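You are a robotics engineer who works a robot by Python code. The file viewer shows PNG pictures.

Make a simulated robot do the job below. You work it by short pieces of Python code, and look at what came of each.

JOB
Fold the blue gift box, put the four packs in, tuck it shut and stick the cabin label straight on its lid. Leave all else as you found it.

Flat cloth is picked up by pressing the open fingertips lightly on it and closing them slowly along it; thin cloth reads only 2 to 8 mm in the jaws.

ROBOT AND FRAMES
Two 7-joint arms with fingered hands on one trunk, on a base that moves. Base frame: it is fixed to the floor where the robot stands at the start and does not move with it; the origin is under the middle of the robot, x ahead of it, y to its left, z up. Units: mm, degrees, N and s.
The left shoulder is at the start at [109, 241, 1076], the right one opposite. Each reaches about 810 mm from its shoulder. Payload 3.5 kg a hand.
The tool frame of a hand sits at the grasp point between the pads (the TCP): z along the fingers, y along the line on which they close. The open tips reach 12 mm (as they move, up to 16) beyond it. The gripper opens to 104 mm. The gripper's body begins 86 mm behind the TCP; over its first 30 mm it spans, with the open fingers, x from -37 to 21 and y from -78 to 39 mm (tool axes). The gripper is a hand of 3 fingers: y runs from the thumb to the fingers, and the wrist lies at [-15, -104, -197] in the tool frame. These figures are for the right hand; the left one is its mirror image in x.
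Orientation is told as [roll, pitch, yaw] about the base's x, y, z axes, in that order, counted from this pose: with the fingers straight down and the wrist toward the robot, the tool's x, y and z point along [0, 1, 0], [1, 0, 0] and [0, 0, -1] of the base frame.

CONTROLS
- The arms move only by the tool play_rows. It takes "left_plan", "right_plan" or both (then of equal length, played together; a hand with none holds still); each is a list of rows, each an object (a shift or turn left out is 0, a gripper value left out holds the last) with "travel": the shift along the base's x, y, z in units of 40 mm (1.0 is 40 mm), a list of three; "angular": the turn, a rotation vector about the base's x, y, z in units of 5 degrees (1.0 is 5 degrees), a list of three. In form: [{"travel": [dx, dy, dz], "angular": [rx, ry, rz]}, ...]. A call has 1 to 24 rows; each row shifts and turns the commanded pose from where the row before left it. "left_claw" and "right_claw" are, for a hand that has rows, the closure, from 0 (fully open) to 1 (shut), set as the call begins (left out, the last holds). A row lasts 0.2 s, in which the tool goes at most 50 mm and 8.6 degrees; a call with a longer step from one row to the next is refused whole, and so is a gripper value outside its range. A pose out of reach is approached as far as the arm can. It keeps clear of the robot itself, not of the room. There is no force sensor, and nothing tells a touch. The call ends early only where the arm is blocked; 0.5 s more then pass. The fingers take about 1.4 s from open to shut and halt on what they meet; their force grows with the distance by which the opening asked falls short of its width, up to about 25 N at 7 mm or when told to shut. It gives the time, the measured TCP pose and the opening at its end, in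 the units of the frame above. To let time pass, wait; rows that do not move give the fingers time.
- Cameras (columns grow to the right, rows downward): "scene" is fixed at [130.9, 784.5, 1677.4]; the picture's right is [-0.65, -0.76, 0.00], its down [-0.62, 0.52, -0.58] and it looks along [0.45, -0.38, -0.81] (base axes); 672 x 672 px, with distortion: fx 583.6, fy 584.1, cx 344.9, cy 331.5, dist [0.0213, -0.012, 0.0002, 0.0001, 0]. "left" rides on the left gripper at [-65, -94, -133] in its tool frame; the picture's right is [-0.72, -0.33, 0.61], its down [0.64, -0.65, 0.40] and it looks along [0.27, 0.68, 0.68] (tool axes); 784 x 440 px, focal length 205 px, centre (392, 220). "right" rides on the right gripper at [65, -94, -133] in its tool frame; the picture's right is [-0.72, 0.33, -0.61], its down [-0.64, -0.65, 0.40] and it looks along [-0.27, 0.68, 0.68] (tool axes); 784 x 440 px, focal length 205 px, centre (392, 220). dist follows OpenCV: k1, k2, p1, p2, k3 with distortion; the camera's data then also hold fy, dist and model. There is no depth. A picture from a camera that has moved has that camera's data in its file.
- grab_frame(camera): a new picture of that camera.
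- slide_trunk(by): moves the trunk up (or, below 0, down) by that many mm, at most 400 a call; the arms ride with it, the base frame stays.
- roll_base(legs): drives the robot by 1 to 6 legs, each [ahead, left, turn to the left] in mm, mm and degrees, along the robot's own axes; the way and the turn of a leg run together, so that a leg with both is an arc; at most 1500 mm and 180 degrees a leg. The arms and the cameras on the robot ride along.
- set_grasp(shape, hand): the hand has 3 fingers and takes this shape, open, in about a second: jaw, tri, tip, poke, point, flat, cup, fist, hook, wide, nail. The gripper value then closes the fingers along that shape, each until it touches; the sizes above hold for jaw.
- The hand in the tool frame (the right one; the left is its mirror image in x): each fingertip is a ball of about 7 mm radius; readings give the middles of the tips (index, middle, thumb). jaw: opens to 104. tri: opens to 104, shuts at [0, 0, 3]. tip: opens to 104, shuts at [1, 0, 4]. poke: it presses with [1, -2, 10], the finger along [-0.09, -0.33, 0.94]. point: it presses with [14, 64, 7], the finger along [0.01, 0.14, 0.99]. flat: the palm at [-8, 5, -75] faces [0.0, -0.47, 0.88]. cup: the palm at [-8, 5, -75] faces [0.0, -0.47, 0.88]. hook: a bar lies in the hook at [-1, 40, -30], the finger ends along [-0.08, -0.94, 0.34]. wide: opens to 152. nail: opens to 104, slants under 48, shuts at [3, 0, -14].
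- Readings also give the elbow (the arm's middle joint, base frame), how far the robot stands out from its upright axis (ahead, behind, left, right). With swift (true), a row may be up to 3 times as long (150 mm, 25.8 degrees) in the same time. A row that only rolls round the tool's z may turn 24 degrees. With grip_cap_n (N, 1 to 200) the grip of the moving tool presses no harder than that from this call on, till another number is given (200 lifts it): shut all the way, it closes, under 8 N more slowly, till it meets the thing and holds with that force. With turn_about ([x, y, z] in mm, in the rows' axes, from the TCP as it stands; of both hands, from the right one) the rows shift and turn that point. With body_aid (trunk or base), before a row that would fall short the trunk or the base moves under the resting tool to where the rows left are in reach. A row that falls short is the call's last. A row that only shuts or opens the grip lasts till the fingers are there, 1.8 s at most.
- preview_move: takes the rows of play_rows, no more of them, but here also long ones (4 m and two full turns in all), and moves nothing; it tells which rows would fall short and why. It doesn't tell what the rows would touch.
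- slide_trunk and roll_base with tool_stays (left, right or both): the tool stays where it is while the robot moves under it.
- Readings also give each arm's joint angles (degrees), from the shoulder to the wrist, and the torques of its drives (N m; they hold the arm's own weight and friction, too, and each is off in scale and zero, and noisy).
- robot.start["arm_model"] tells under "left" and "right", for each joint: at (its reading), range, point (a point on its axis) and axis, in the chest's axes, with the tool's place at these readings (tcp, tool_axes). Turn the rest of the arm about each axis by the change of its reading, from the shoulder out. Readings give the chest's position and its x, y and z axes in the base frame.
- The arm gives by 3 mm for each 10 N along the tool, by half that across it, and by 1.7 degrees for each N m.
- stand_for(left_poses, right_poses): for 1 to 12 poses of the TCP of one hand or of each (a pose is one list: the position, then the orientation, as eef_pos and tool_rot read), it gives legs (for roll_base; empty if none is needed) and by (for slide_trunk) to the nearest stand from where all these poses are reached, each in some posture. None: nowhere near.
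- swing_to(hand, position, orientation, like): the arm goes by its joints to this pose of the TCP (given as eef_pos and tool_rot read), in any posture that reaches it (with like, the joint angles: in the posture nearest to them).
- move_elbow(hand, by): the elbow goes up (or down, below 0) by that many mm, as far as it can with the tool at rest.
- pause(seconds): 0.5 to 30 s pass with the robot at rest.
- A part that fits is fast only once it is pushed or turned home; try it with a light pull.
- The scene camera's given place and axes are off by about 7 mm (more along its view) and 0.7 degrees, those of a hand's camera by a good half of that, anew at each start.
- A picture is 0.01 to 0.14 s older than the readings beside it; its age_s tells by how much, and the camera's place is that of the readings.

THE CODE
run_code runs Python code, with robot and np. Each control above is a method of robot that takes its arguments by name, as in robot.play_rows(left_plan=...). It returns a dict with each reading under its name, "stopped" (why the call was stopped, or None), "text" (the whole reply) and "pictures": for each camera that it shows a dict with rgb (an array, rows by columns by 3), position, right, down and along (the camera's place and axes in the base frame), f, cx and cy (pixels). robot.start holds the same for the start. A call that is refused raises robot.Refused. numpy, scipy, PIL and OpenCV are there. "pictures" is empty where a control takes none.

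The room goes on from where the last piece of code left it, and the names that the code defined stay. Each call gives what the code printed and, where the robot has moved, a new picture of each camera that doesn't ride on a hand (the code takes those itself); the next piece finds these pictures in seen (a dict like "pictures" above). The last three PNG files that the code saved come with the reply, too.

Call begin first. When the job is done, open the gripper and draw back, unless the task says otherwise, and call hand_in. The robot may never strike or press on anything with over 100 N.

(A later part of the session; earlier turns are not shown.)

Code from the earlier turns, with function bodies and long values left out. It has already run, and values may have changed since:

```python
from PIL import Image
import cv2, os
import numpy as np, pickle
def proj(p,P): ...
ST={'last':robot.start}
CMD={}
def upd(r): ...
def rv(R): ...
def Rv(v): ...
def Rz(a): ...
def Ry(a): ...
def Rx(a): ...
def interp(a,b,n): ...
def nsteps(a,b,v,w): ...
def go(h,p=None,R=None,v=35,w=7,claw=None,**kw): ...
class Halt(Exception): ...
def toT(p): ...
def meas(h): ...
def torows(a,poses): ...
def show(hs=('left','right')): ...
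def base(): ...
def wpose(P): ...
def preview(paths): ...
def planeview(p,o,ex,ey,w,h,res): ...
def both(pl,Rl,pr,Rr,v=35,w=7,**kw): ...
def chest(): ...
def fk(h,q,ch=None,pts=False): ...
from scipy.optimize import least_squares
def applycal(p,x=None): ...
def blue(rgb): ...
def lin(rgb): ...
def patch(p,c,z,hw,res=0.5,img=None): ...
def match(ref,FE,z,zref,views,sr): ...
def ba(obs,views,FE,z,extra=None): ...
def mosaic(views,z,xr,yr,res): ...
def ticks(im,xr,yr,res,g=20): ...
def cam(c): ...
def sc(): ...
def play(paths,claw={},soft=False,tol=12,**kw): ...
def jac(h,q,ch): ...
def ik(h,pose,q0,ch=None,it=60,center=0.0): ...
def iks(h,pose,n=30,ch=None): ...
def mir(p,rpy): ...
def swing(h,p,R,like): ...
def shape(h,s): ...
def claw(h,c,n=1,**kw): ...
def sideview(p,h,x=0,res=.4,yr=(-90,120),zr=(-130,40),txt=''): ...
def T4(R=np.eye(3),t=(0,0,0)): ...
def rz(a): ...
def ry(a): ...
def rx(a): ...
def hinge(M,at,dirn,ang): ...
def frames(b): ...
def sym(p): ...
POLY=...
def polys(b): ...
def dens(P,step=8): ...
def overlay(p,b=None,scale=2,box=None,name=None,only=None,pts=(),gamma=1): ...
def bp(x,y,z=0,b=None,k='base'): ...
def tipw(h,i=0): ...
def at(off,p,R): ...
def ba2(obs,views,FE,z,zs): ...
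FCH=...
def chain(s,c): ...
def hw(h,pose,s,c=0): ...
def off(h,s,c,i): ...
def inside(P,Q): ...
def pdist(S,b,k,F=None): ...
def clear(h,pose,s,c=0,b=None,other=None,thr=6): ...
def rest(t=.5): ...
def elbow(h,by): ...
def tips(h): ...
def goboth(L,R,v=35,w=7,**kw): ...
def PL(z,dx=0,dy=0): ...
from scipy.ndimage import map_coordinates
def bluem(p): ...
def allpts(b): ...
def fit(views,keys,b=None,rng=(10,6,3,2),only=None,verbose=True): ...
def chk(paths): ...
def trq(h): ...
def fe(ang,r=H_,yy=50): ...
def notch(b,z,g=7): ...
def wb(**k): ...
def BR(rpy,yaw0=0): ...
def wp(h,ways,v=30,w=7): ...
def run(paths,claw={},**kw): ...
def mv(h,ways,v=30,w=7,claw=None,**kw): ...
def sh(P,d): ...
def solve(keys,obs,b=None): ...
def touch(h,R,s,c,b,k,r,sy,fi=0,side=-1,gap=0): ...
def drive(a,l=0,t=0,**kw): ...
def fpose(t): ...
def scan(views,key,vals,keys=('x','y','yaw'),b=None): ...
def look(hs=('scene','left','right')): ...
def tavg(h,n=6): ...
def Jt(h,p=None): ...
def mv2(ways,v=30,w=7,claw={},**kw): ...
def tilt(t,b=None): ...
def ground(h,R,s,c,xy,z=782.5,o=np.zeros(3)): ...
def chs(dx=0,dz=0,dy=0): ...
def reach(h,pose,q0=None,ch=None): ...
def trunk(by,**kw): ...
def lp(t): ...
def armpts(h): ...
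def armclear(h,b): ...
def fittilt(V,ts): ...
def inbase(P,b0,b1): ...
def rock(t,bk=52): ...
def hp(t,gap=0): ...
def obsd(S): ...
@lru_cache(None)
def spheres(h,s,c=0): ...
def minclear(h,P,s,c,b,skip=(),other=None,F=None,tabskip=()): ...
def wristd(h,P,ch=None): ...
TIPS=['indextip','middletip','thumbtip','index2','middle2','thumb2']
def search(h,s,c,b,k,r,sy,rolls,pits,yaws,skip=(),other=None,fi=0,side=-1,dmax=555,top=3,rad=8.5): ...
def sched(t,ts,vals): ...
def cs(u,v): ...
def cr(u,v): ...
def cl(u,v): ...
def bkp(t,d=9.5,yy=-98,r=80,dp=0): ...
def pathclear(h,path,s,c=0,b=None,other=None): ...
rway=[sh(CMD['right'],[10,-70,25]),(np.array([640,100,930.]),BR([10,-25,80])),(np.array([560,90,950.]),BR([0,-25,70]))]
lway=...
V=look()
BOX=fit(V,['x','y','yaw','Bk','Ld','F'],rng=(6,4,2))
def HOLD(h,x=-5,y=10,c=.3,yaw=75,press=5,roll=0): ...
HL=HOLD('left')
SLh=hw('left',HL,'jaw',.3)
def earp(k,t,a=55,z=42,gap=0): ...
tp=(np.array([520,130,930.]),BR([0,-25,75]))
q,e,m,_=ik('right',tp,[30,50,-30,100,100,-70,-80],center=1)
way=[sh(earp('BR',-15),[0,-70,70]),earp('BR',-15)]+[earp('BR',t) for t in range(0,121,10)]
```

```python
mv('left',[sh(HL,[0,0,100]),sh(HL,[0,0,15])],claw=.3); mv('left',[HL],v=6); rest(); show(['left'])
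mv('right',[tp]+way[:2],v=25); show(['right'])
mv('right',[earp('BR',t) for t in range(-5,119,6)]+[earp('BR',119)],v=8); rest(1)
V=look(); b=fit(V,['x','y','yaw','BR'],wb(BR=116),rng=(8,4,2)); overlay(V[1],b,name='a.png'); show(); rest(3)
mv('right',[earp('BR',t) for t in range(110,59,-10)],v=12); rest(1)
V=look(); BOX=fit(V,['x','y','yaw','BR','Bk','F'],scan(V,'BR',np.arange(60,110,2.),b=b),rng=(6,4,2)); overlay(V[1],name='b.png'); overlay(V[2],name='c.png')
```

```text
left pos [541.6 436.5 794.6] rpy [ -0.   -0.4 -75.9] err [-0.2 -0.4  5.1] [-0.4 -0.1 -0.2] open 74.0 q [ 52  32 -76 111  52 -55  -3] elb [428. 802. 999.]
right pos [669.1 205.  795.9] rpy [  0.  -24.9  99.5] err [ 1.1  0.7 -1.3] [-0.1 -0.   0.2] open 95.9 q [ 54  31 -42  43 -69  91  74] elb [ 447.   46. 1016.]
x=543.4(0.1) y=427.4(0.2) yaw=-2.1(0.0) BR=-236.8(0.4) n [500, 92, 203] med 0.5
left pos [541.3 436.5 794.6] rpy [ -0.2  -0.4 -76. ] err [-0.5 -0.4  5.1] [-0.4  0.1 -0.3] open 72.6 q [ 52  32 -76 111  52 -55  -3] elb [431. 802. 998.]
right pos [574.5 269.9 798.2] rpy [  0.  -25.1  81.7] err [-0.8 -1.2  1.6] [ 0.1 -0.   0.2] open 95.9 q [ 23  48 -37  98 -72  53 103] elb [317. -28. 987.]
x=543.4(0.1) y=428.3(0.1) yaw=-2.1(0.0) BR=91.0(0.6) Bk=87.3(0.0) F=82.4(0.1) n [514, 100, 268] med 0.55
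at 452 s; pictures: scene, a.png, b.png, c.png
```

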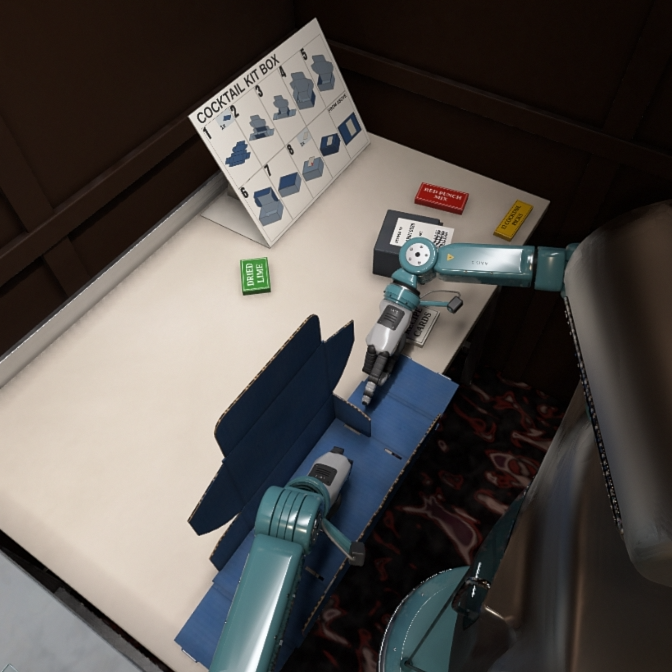

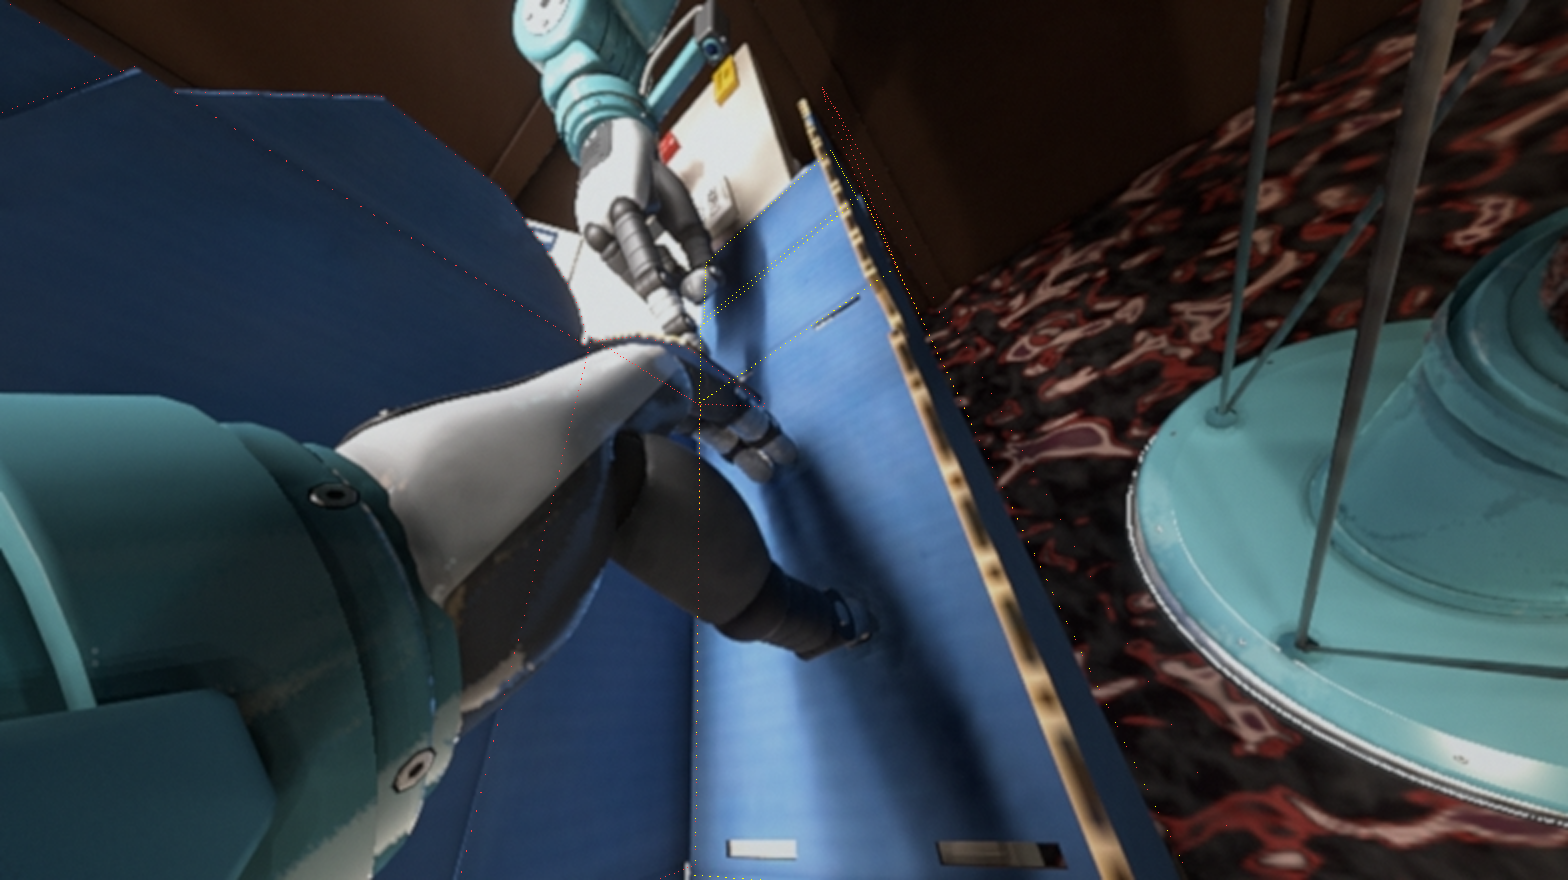

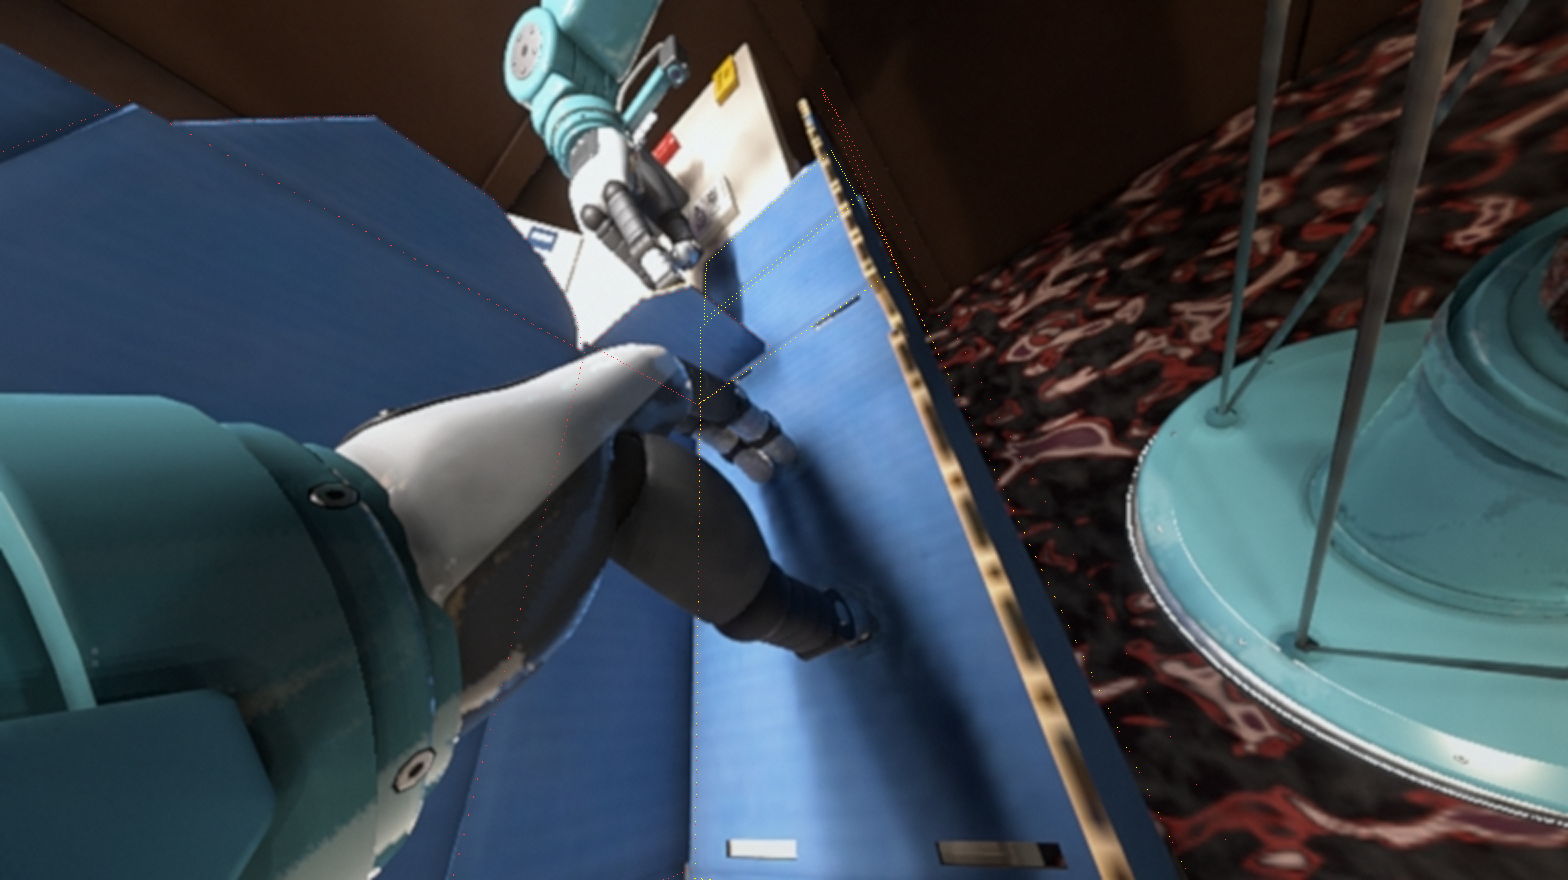

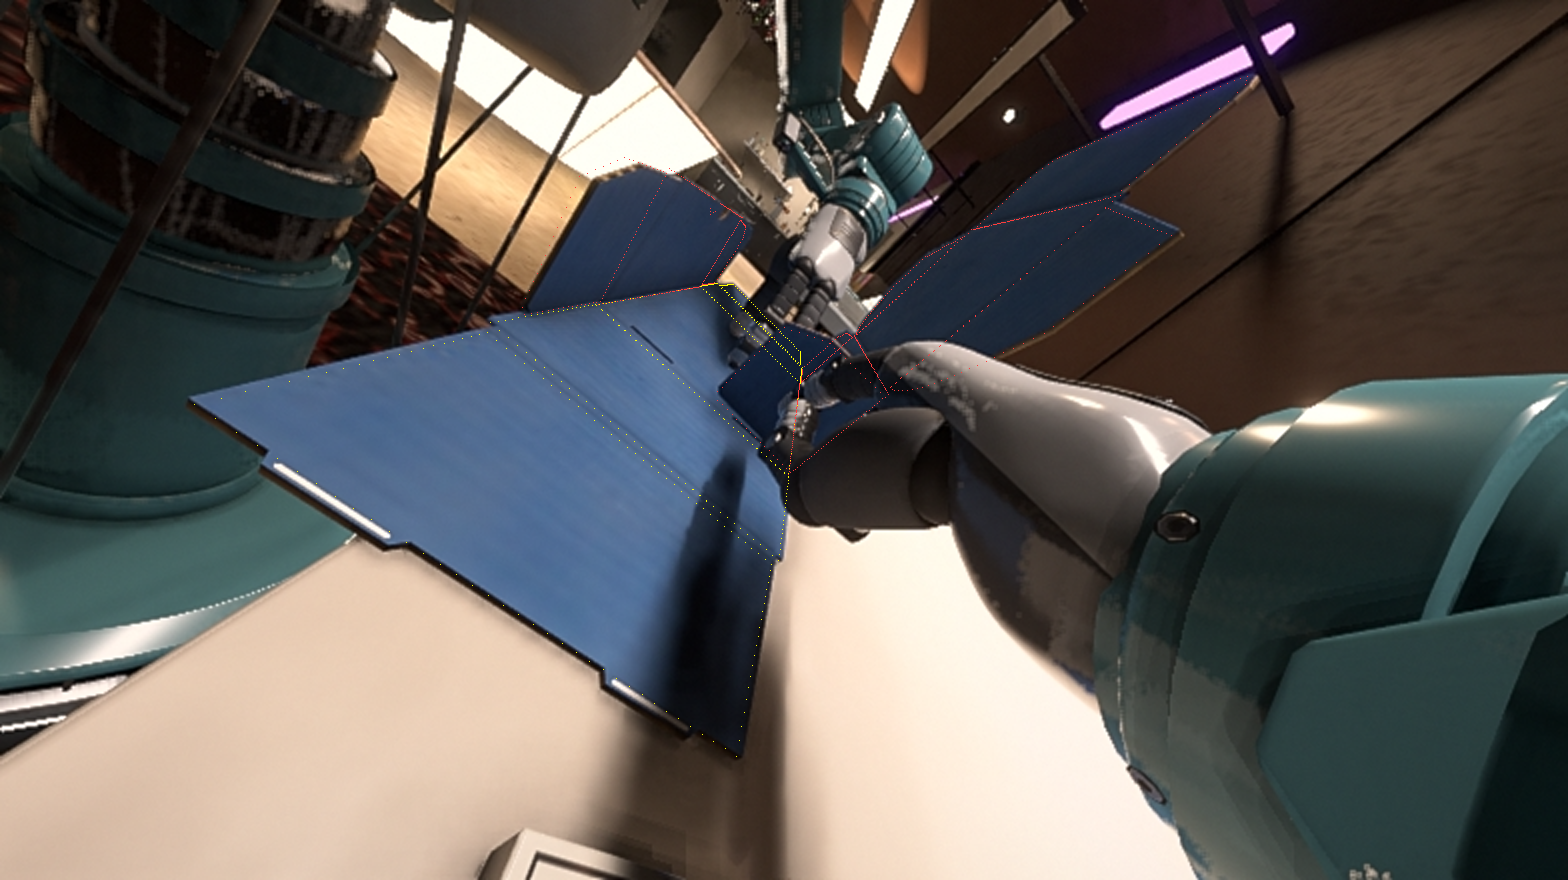

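```python
TB=1.35
def edgeinfo():
    K=[];Q=[];Nn=[]
    for k,v in POLY.items():
        P=np.array(v,float); ar=np.sum(P[:,0]*np.roll(P[:,1],-1)-np.roll(P[:,0],-1)*P[:,1])
        for a,c in zip(P,np.roll(P,-1,0)):
            L=np.linalg.norm(c-a)
            if L<3: continue
            t=(c-a)/L; n=np.array([t[1],-t[0]])*np.sign(ar); m=max(1,int(L/4))
            for i in range(m): K.append(k); Q.append(a+(c-a)*(i+.5)/m); Nn.append(n)
    return np.array(K),np.array(Q),np.array(Nn)
EK,EQ,EN=edgeinfo(); EI={k:np.where(EK==k)[0] for k in POLY}
def edgepts(b,C,sgn=None):
    F=frames(b); P=np.zeros((len(EK),3)); N=np.zeros_like(P); s_={}
    for k,i in EI.items():
        M=F[k]; s_[k]=np.sign((C-M[:3,3])@M[:3,2]) if sgn is None else sgn[k]
        P[i]=EQ[i]@M[:3,:2].T+M[:3,3]+M[:3,2]*TB*s_[k]; N[i]=EN[i]@M[:3,:2].T
    return P,N,s_
def occl(b,C,P):
    F=frames(b); o=np.zeros(len(P),bool)
    for k,v in POLY.items():
        M=F[k]; c=(C-M[:3,3])@M[:3,:3]; Q=(P-M[:3,3])@M[:3,:3]
        t=c[2]/(c[2]-Q[:,2]+1e-9); ok=(t>0)&(t<1)&(np.abs(Q[:,2])>2)&(EK!=k)
        if ok.any(): o[ok]|=inside(np.array(v,float),(c+(Q[ok]-c)*t[ok,None])[:,:2])
    return o
CL={'left':0,'right':0}
def robspheres():
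    S=[]
    for h in ('left','right'):
        s=ST['last'][h+'_shape']; s=s if any(k[0]==s for k in FCH) else 'jaw'
        c=float(np.clip(1-ST['last'][h+'_opening']/104,0,1)) if s in('jaw','tip','nail') else 0
        X,N=hw(h,meas(h),s,round(c,1)); S.append(X[np.array(N)!='cam']); S.append(armpts(h))
    return np.vstack(S)
def look(hs=('scene','left','right')):
    V=[cam(c) for c in hs]; S=robspheres()
    for p in V: p['S']=S
    return V
def fit(views,keys,b=None,rng=(8,5,3,2),verbose=True,pri=.05):
    b=dict(BOX if b is None else b); BM=[cv2.GaussianBlur(bluem(p),(0,0),.5) for p in views]; xi=np.array([b[k] for k in keys],float)
    for sr in rng:
        obs=[]
        for p,bm in zip(views,BM):
            H,W=bm.shape; C=p['position']; P,N,sg=edgepts(b,C); u=proj(p,P); n=proj(p,P+N*.5)-u
            tt=proj(p,P+np.cross(N,[frames(b)[k][:3,2] for k in POLY][0]*0+ZN(b))*.5)-u; tt/=np.linalg.norm(tt,axis=1,keepdims=True)+1e-9
            n2=np.c_[-tt[:,1],tt[:,0]]; sc_=(n*n2).sum(1); n=n2*np.sign(sc_)[:,None]
            ok=(u[:,0]>3)&(u[:,0]<W-3)&(u[:,1]>3)&(u[:,1]<H-3)&(np.abs(sc_)>.02)&~occl(b,C,P)
            if 'S' in p:
                S=p['S']; d=P-C; L=np.linalg.norm(d,axis=1); d/=L[:,None]; t=d@(S[:,:3]-C).T
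                ds=np.sqrt(np.maximum(((S[:,:3]-C)**2).sum(1)-t*t,0)); own=np.linalg.norm(S[:,:3]-C,axis=1)>S[:,3]+8
                ok&=~((ds<S[:,3]+3)&(t>0)&(t<L[:,None])&own).any(1)
            idx=np.where(ok)[0]; ss=np.arange(-sr-2,sr+2.01,.25); Q=u[idx,None]+ss[None,:,None]*n[idx,None]
            v=map_coordinates(bm,[Q[...,1],Q[...,0]],order=1,mode='nearest')
            hi=np.minimum(v[:,1:-15],v[:,4:-12]); lo=np.minimum(np.minimum(v[:,11:-5],v[:,13:-3]),v[:,16:])
            cr=(v[:,8:-8]>=.8)&(v[:,9:-7]<.8)&(hi>.9)&(lo<.45); d=np.where(cr,np.abs(ss[8:-8]),99); j=d.argmin(1); good=d.min(1)<99
            obs.append((p,sg,idx[good],n[idx][good],(u[idx]+(ss[8:-8][j]+.12)[:,None]*n[idx])[good]))
        def f(x):
            bb=dict(b); bb.update(zip(keys,x))
            return np.concatenate([((proj(p,edgepts(bb,p['position'],sg)[0][i])-e)*n).sum(1) for p,sg,i,n,e in obs]+[(x-xi)*pri])
        s=least_squares(f,np.array([b[k] for k in keys],float),loss='cauchy',f_scale=max(.7,sr/4),max_nfev=12,x_scale=1,method='trf',bounds=(xi-30,xi+30)); b.update(zip(keys,[float(v) for v in s.x]))
    if verbose:
        sd=np.sqrt(np.diag(np.linalg.inv(s.jac.T@s.jac+1e-6*np.eye(len(keys)))))*.7
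        print(' '.join(f'{k}={b[k]:.1f}({e:.1f})' for k,e in zip(keys,sd)),'n',[len(o[2]) for o in obs],'med',round(float(np.median(np.abs(s.fun))),2))
    return b
def ZN(b):
    F=frames(b); Z=np.zeros((len(EK),3))
    for k,i in EI.items(): Z[i]=F[k][:3,2]
    return Z
def overlay(p,b=None,scale=2,box=None,name=None,pts=(),gamma=.8):
    b=BOX if b is None else b; im=p['rgb']; x0=y0=0
    if box: x0,y0,x1,y1=box; im=im[y0:y1,x0:x1]
    im=cv2.resize(im,None,fx=scale,fy=scale,interpolation=cv2.INTER_CUBIC); im=(255*(im/255.)**gamma).astype(np.uint8)
    if b:
        P,N,_=edgepts(b,p['position']); vis=~occl(b,p['position'],P); uv=(proj(p,P)-[x0,y0]+.5)*scale-.5
        for u,k in zip(uv[vis],EK[vis]):
            if abs(u).max()<5000: cv2.circle(im,(int(round(u[0])),int(round(u[1]))),1,(255,255,0) if k[0] in 'bSR' else (255,60,60),-1)
    for P in pts:
        u=(proj(p,P)-[x0,y0]+.5)*scale-.5; cv2.circle(im,(int(u[0]),int(u[1])),4,(0,255,0),1)
    if name: Image.fromarray(im).save(name)
    return im
BOX['z']=780.4
V=look(); BOX=fit(V,['x','y','yaw','BR','Bk','F','Ld'],wb(F=87)); overlay(V[1],name='a.png')
for v in V: fit([v],['x','y','yaw','BR','Bk','F','Ld'],rng=(3,2))
```

```text
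x=544.3(0.1) y=427.8(0.1) yaw=-2.3(0.0) BR=91.2(0.7) Bk=87.3(0.2) F=86.8(0.1) Ld=0.6(0.3) n [587, 167, 361] med 0.63
x=543.9(0.1) y=427.7(0.2) yaw=-2.1(0.0) BR=92.6(0.5) Bk=85.4(0.2) F=87.1(0.1) Ld=2.9(0.2) n [601] med 0.4
x=545.3(0.1) y=429.3(0.5) yaw=-1.9(0.1) BR=86.7(0.8) Bk=87.1(0.3) F=86.8(14.0) Ld=2.5(0.5) n [201] med 0.43
x=543.0(0.3) y=427.8(0.1) yaw=-2.3(0.1) BR=98.8(15.5) Bk=87.4(0.3) F=87.6(0.3) Ld=0.5(0.4) n [399] med 0.61
at 452 s; pictures: a.png
```

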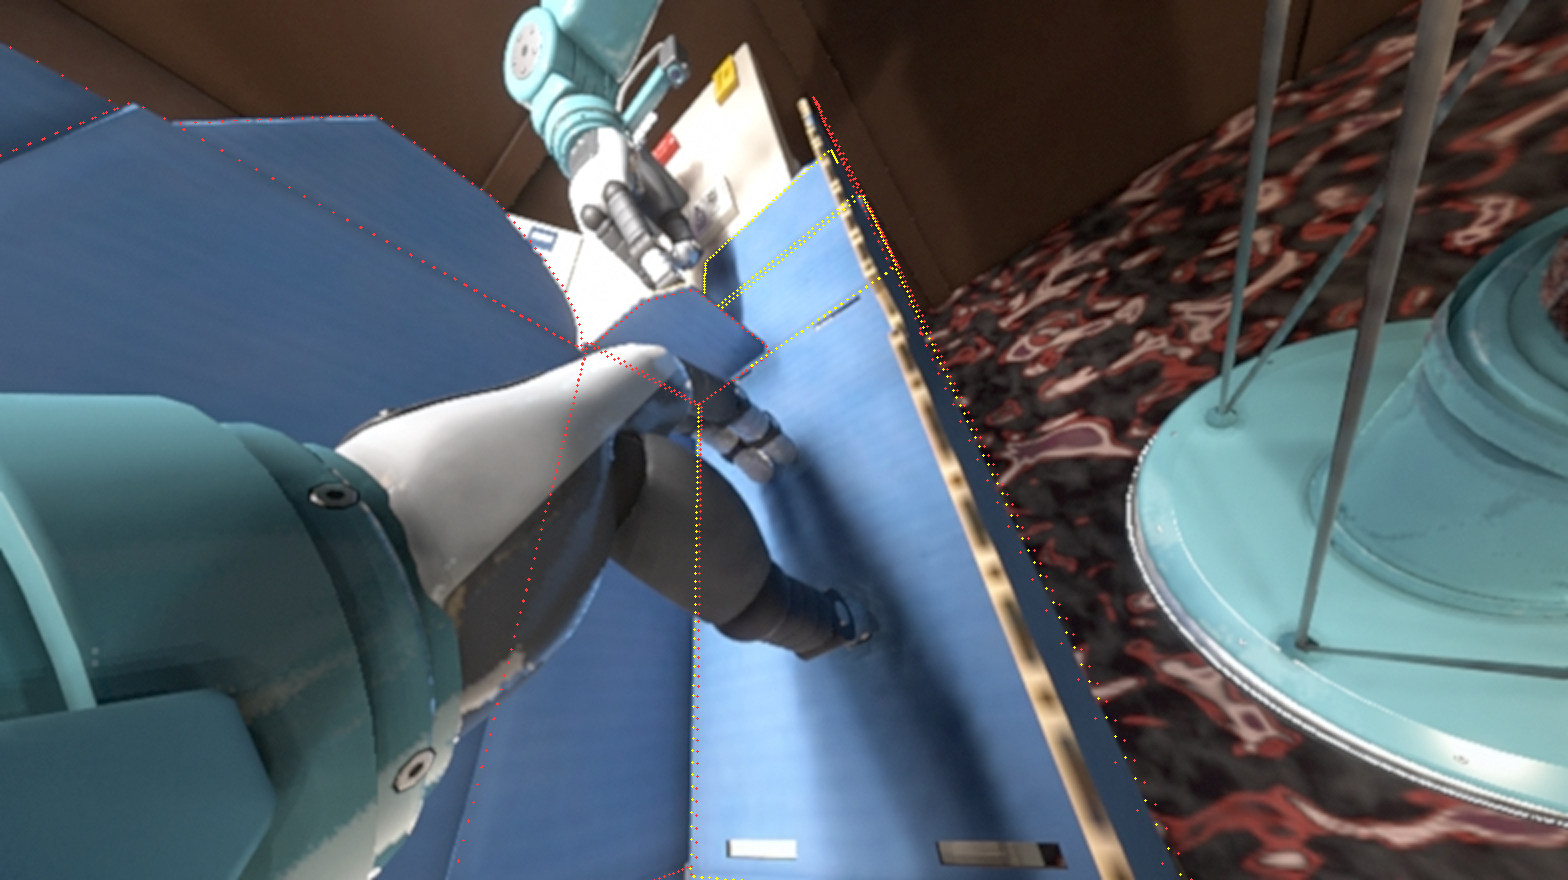

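```python
BOX['F']=88.5
way=[sh(CMD['right'],[0,-45,25]),sh(earp('FR',-15),[10,-55,50]),sh(earp('FR',-15),[0,-25,10]),earp('FR',-15)]
print(pathclear('right',wp('right',way,v=10),'point')); print([clear('right',earp('FR',t),'point',0,wb(FR=t),thr=8) for t in (60,90,117)])
mv('right',way,v=25); show(['right'])
mv('right',[earp('FR',t) for t in range(-5,117,6)]+[earp('FR',117)],v=8); rest(1)
V=look(); b=fit(V,['x','y','yaw','FR'],wb(FR=117)); overlay(V[1],b,name='a.png'); show(); rest(3)
mv('right',[earp('FR',t) for t in range(110,59,-10)],v=12); rest(1)
V=look(); BOX=fit(V,['x','y','yaw','BR','FR','Bk','F'],scan(V,'FR',np.arange(60,110,2.),b=b)); overlay(V[1],name='b.png'); overlay(V[2],name='c.png')
```

```text
(14.4, 'FR:indextip', 26)
['FR:indextip/-0.0', 'FR:indextip/0.5', 'FR:indextip/0.0']
right pos [427.2 206.5 798.1] rpy [  0.1 -24.7  69.8] err [-1.  -0.2  2. ] [-0.3  0.2  0.2] open 95.9 q [-34  69  -6 123 -52  28  81] elb [ 184.  -92. 1084.]
x=544.2(0.1) y=428.4(0.2) yaw=-2.2(0.0) FR=117.8(0.5) n [566, 206, 240] med 0.68
left pos [541.5 436.5 794.6] rpy [ -0.1  -0.4 -76. ] err [-0.3 -0.4  5.1] [-0.4 -0.  -0.3] open 73.1 q [ 53  32 -77 111  52 -55  -2] elb [ 436.  803. 1000.]
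right pos [528.5 273.1 799. ] rpy [  0.1 -25.1  92. ] err [-2.2 -0.5  0.9] [ 0.1  0.1 -0.1] open 95.9 q [ 22  50 -37 101 -70  60  98] elb [309. -31. 988.]
x=545.7(0.1) y=428.4(0.1) yaw=-2.4(0.0) BR=90.6(0.6) FR=88.8(0.5) Bk=87.5(0.0) F=83.1(0.3) n [399, 101, 390] med 0.71
at 467 s; pictures: scene, a.png, b.png, c.png
```

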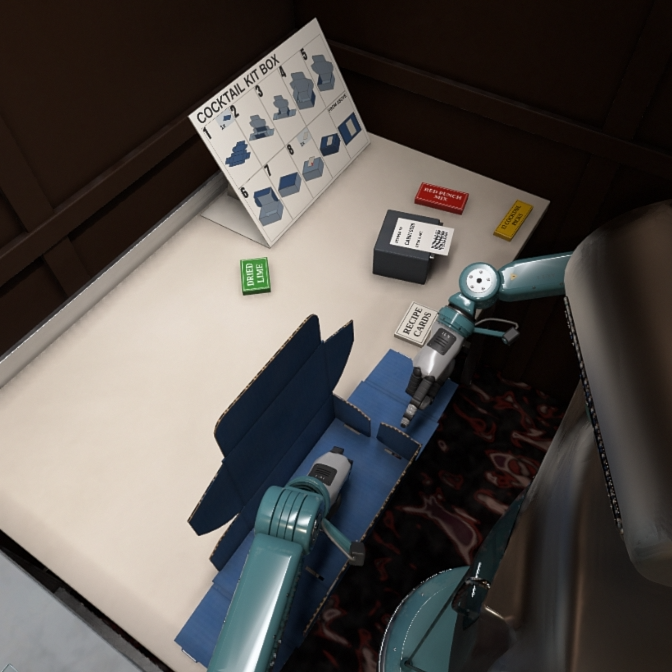

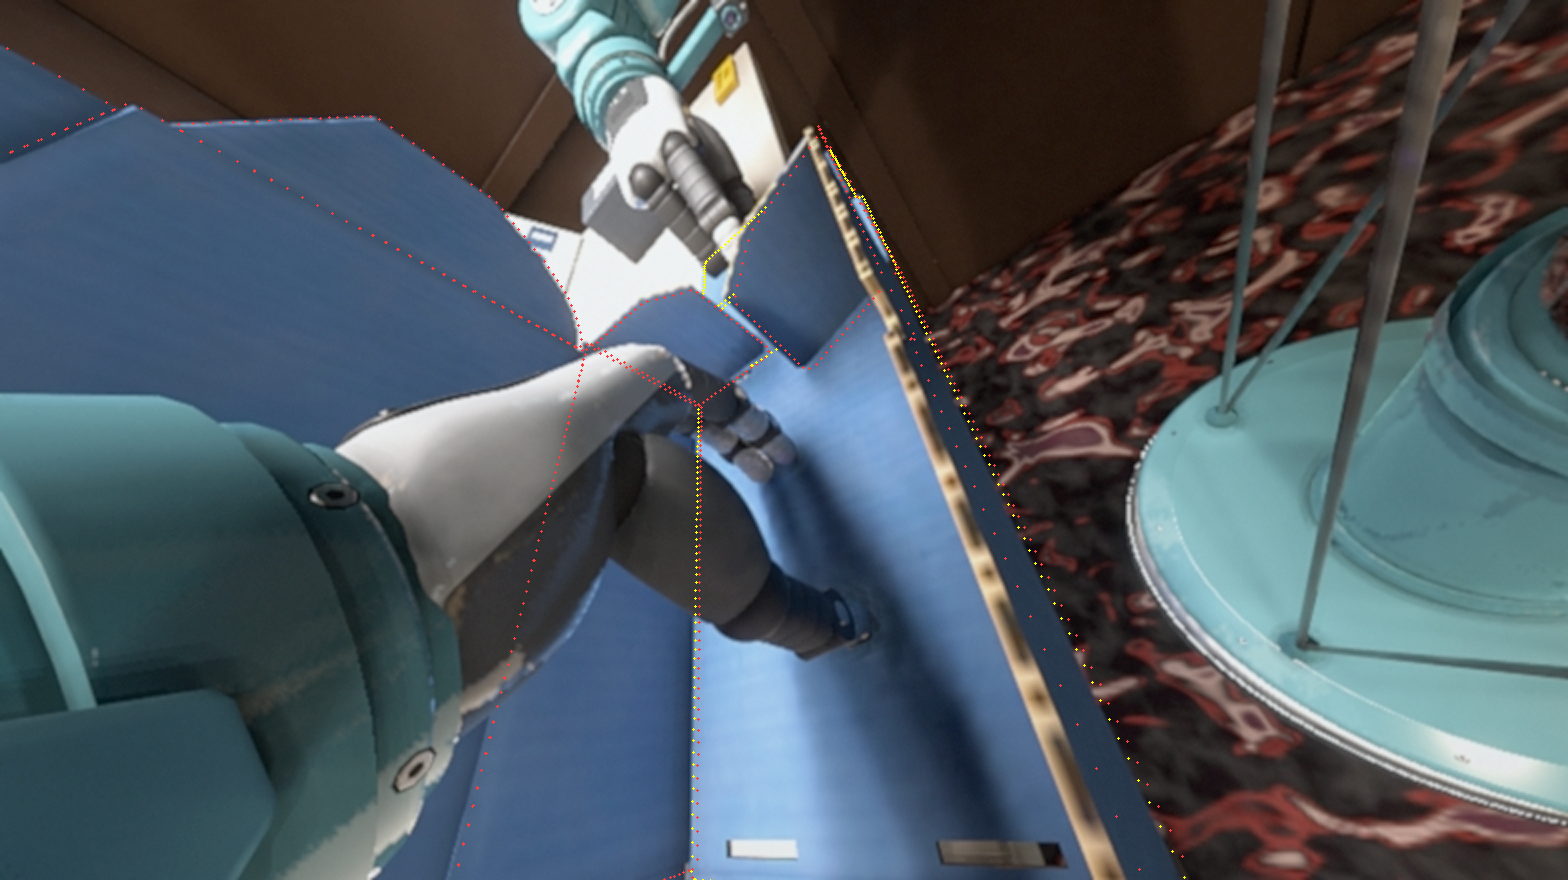

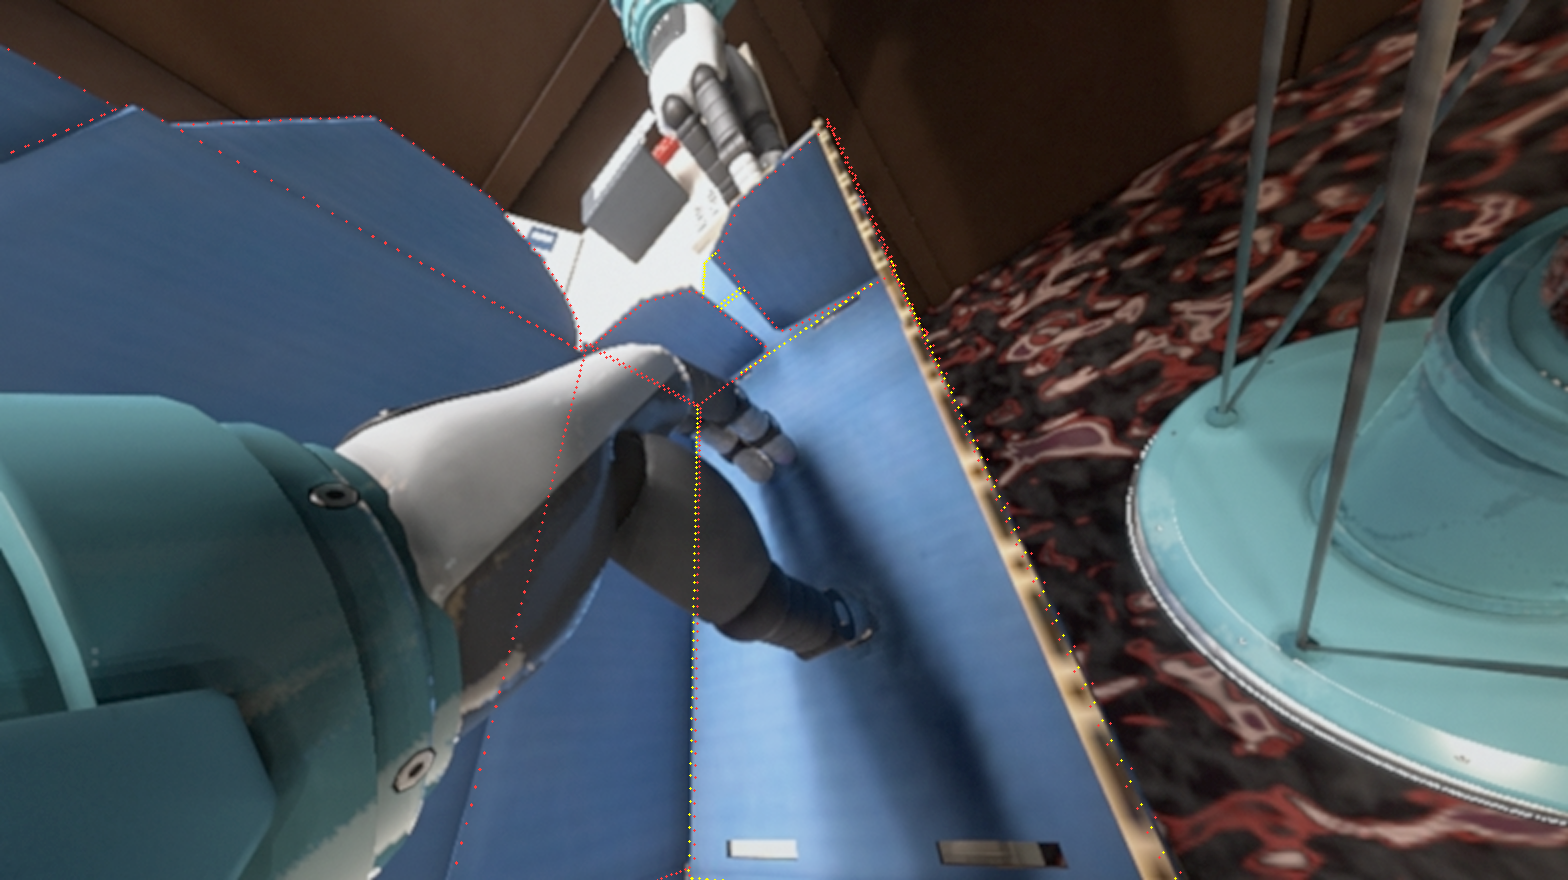

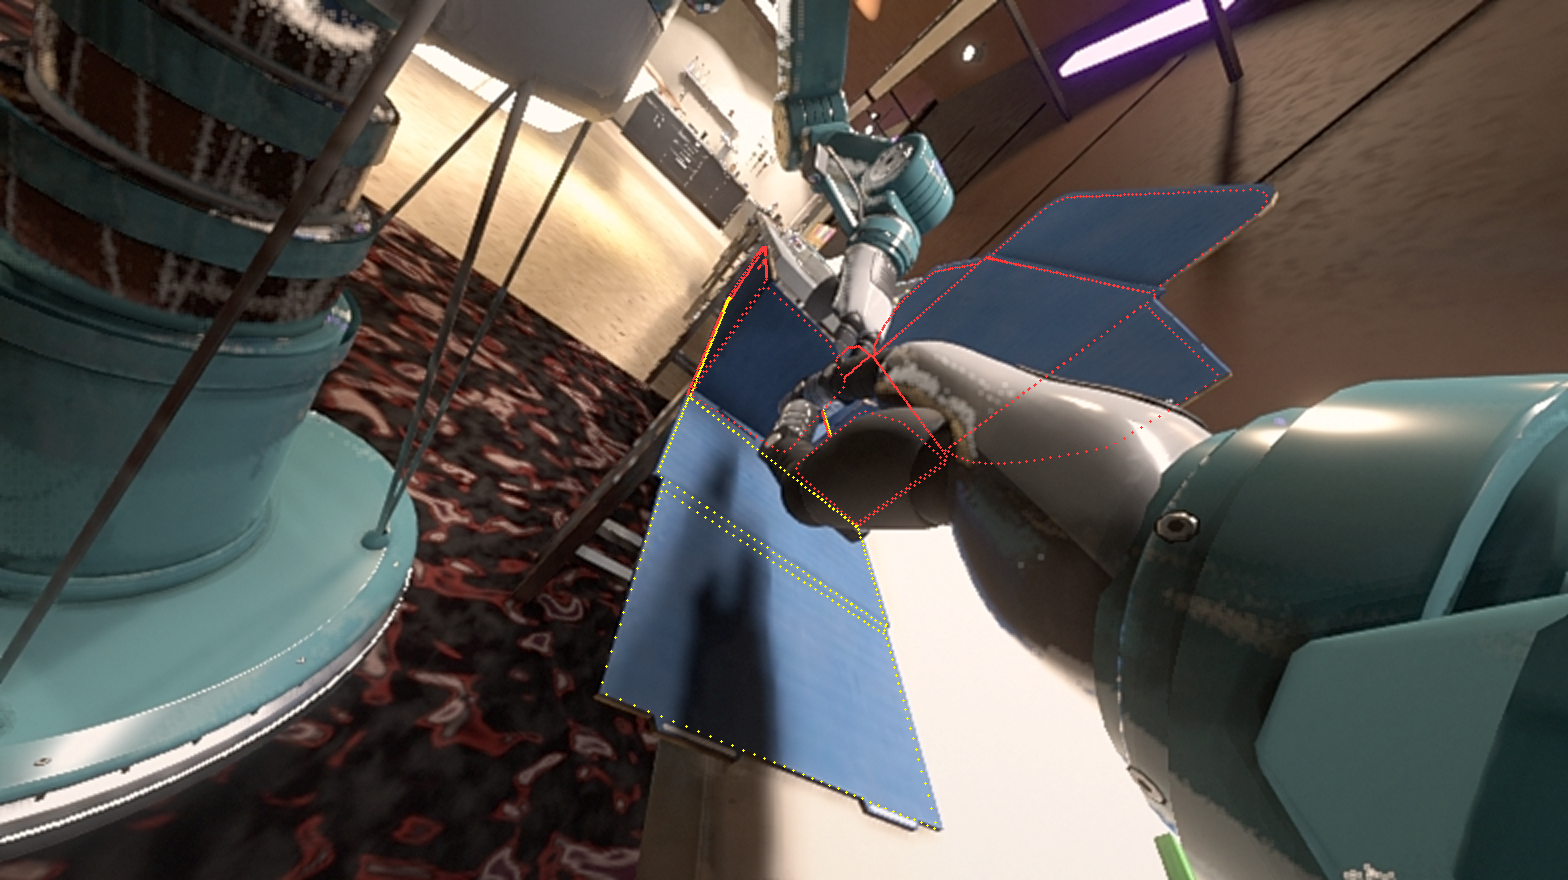

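```python
BOX['F']=86
mv('right',[sh(CMD['right'],[-10,-50,60])],v=25)
mv('left',[sh(CMD['left'],[0,0,14])],v=7); HL=HOLD('left',0,65,press=6); SLh=hw('left',HL,'jaw',.3)
mv('left',[sh(HL,[0,0,15])],v=20); mv('left',[HL],v=6); rest(); show(['left'])
def sidep(n,t,r=66,x=-60,d=9):
    h='right' if n=='R' else 'left'; sg=1 if n=='R' else -1; k='S'+n
    return at(off(h,'point',0,0),bp(r,x*sg,-d,wb(**{k:t}),k),BR([0,np.interp(t,[20,90],[-70,-50]),50*sg]))
def flapp(n,ps,r=55,x=-35):
    h='right' if n=='R' else 'left'; sg=1 if n=='R' else -1
    return touch(h,BR([0,np.interp(ps,[0,90],[-45,-10]),60*sg]),'point',0,wb(**{'S'+n:90,'R1'+n:ps/2,'R2'+n:ps/2}),'R2'+n,r,x*sg)
print(bp(66,-60,0,k='SR'))
for t in (-12,0,15,30,50,70,90):
    P=sidep('R',t); print(t,P[0],clear('right',P,'point',0,wb(SR=max(t,0)),SLh,thr=8),reach('right',P))
for ps in (-10,0,30,60,90):
    P=flapp('R',ps); print(ps,P[0],clear('right',P,'point',0,wb(SR=90,R1R=ps/2,R2R=ps/2),SLh,thr=8),reach('right',P))
way=[(np.array([420,130,880.]),BR([0,-50,60])),sh(sidep('R',-12),[-55,-60,60]),sh(sidep('R',-12),[-45,-45,0]),sidep('R',-12)]
print(pathclear('right',wp('right',way,v=10),'point'))
print(chk({'right':wp('right',way+[sidep('R',t) for t in range(0,91,10)]+[flapp('R',p) for p in range(0,91,15)])}))
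```

```text
left pos [548.2 491.3 793.9] rpy [  0.1  -0.5 -77.4] err [-0.1 -2.   5.4] [-0.5 -0.2 -0. ] open 73.9 q [ 53  42 -75 113  61 -51 -12] elb [ 415.  848. 1020.]
[478.1 246.8 780.4]
-12 [472.8 223.7 698.4]  q[ -4  29 -30  53  -4  83  21] e0 m32
0 [472.7 220.4 711.9] SR:index2/-0.8 R1R:index1/-0.5 R2R:index1/0.8 q[ -7  31 -28  59  -4  80  22] e0 m35
15 [472.6 220.4 729.3] SR:indextip/1.0 R1R:index2/3.6 R2R:index1/5.7 q[-10  33 -26  66  -4  76  23] e0 m39
30 [470.9 222.6 747.4] SR:indextip/1.0 R1R:index2/6.1 q[-16  36 -22  77  -5  68  24] e0 m47
50 [467.5 230.7 769.8] SR:indextip/1.0 q[-24  38 -15  92 -10  55  29] e0 m42
70 [464.7 245.1 787.4] SR:indextip/1.0 q[-30  38 -11 104 -17  43  35] e0 m36
90 [462.2 263.4 798.4] FR:indextip/3.5 SR:indextip/1.0 q[-32  40 -11 114 -22  31  40] e0 m30
-10 [492.  246.9 878.9] R2R:indextip/0.5 q[-29  63  -7 126 -19  23  56] e0 m18
0 [492.4 256.9 881.3] R2R:indextip/0.5 q[-27  64 -10 128 -18  20  55] e0 m16
30 [489.4 280.5 888.2] R2R:indextip/0.5 q[  2  78 -40 138 -27  -2  73] e0 m6
60 [487.3 300.4 882.1] R2R:indextip/0.5 q[ -13   16    3  143 -123   75  142] e0 m1
90 [486.1 310.6 867.3] R2R:indextip/0.5 q[  -5   14   -6  144 -137   88  151] e0 m0
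(12.8, 'SR:index2', 35)
ok
at 472 s; pictures: scene
```

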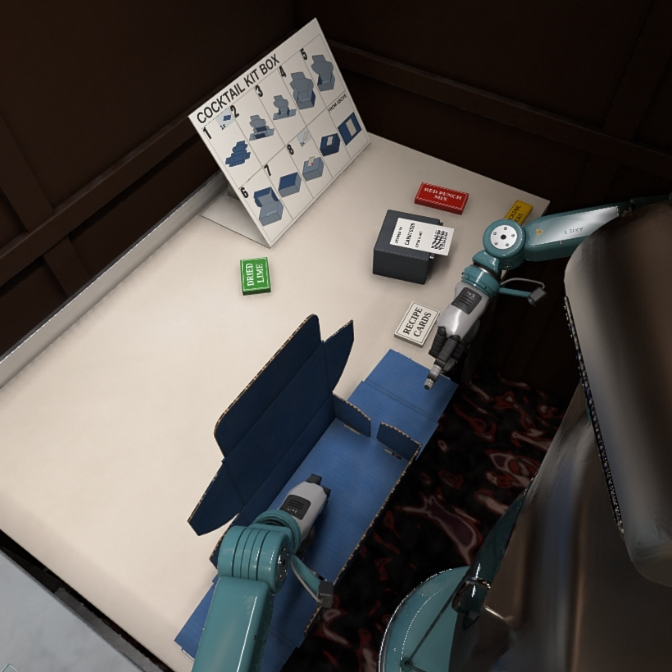

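```python
mv('right',way[:3],v=25); mv('right',way[3:],v=12); show(['right'])
mv('right',[sidep('R',t) for t in range(-8,91,5)]+[sidep('R',91)],v=8); rest(1)
V=look(); BOX=fit(V,['x','y','yaw','SR','R1R','Bk','F'],wb(SR=88)); overlay(V[1],name='a.png'); overlay(V[2],name='b.png'); show()
```

```text
right pos [471.8 224.6 698.4] rpy [ -0.1 -69.9  47.8] err [-1.   0.8 -0. ] [-0.1  0.   0.1] open 0.2 q [ -8  18  -5  53 -29  86  32] elb [187.  93. 902.]
x=547.4(0.1) y=428.6(0.2) yaw=-2.1(0.0) SR=93.9(0.2) R1R=-6.4(0.4) Bk=87.9(0.0) F=85.1(0.1) n [385, 221, 377] med 0.7
left pos [547.7 490.8 794.8] rpy [  0.1  -0.5 -77.4] err [-0.6 -2.6  6.3] [-0.5 -0.2 -0. ] open 73.3 q [ 53  42 -75 113  61 -51 -12] elb [ 412.  847. 1018.]
right pos [461.7 264.6 799.5] rpy [  0.7 -50.4  46.8] err [-0.6  0.   0.9] [ 0.6  0.1 -0.3] open 0.2 q [-34  31  -4 114 -39  36  54] elb [ 86.  34. 973.]
at 483 s; pictures: scene, a.png, b.png
```

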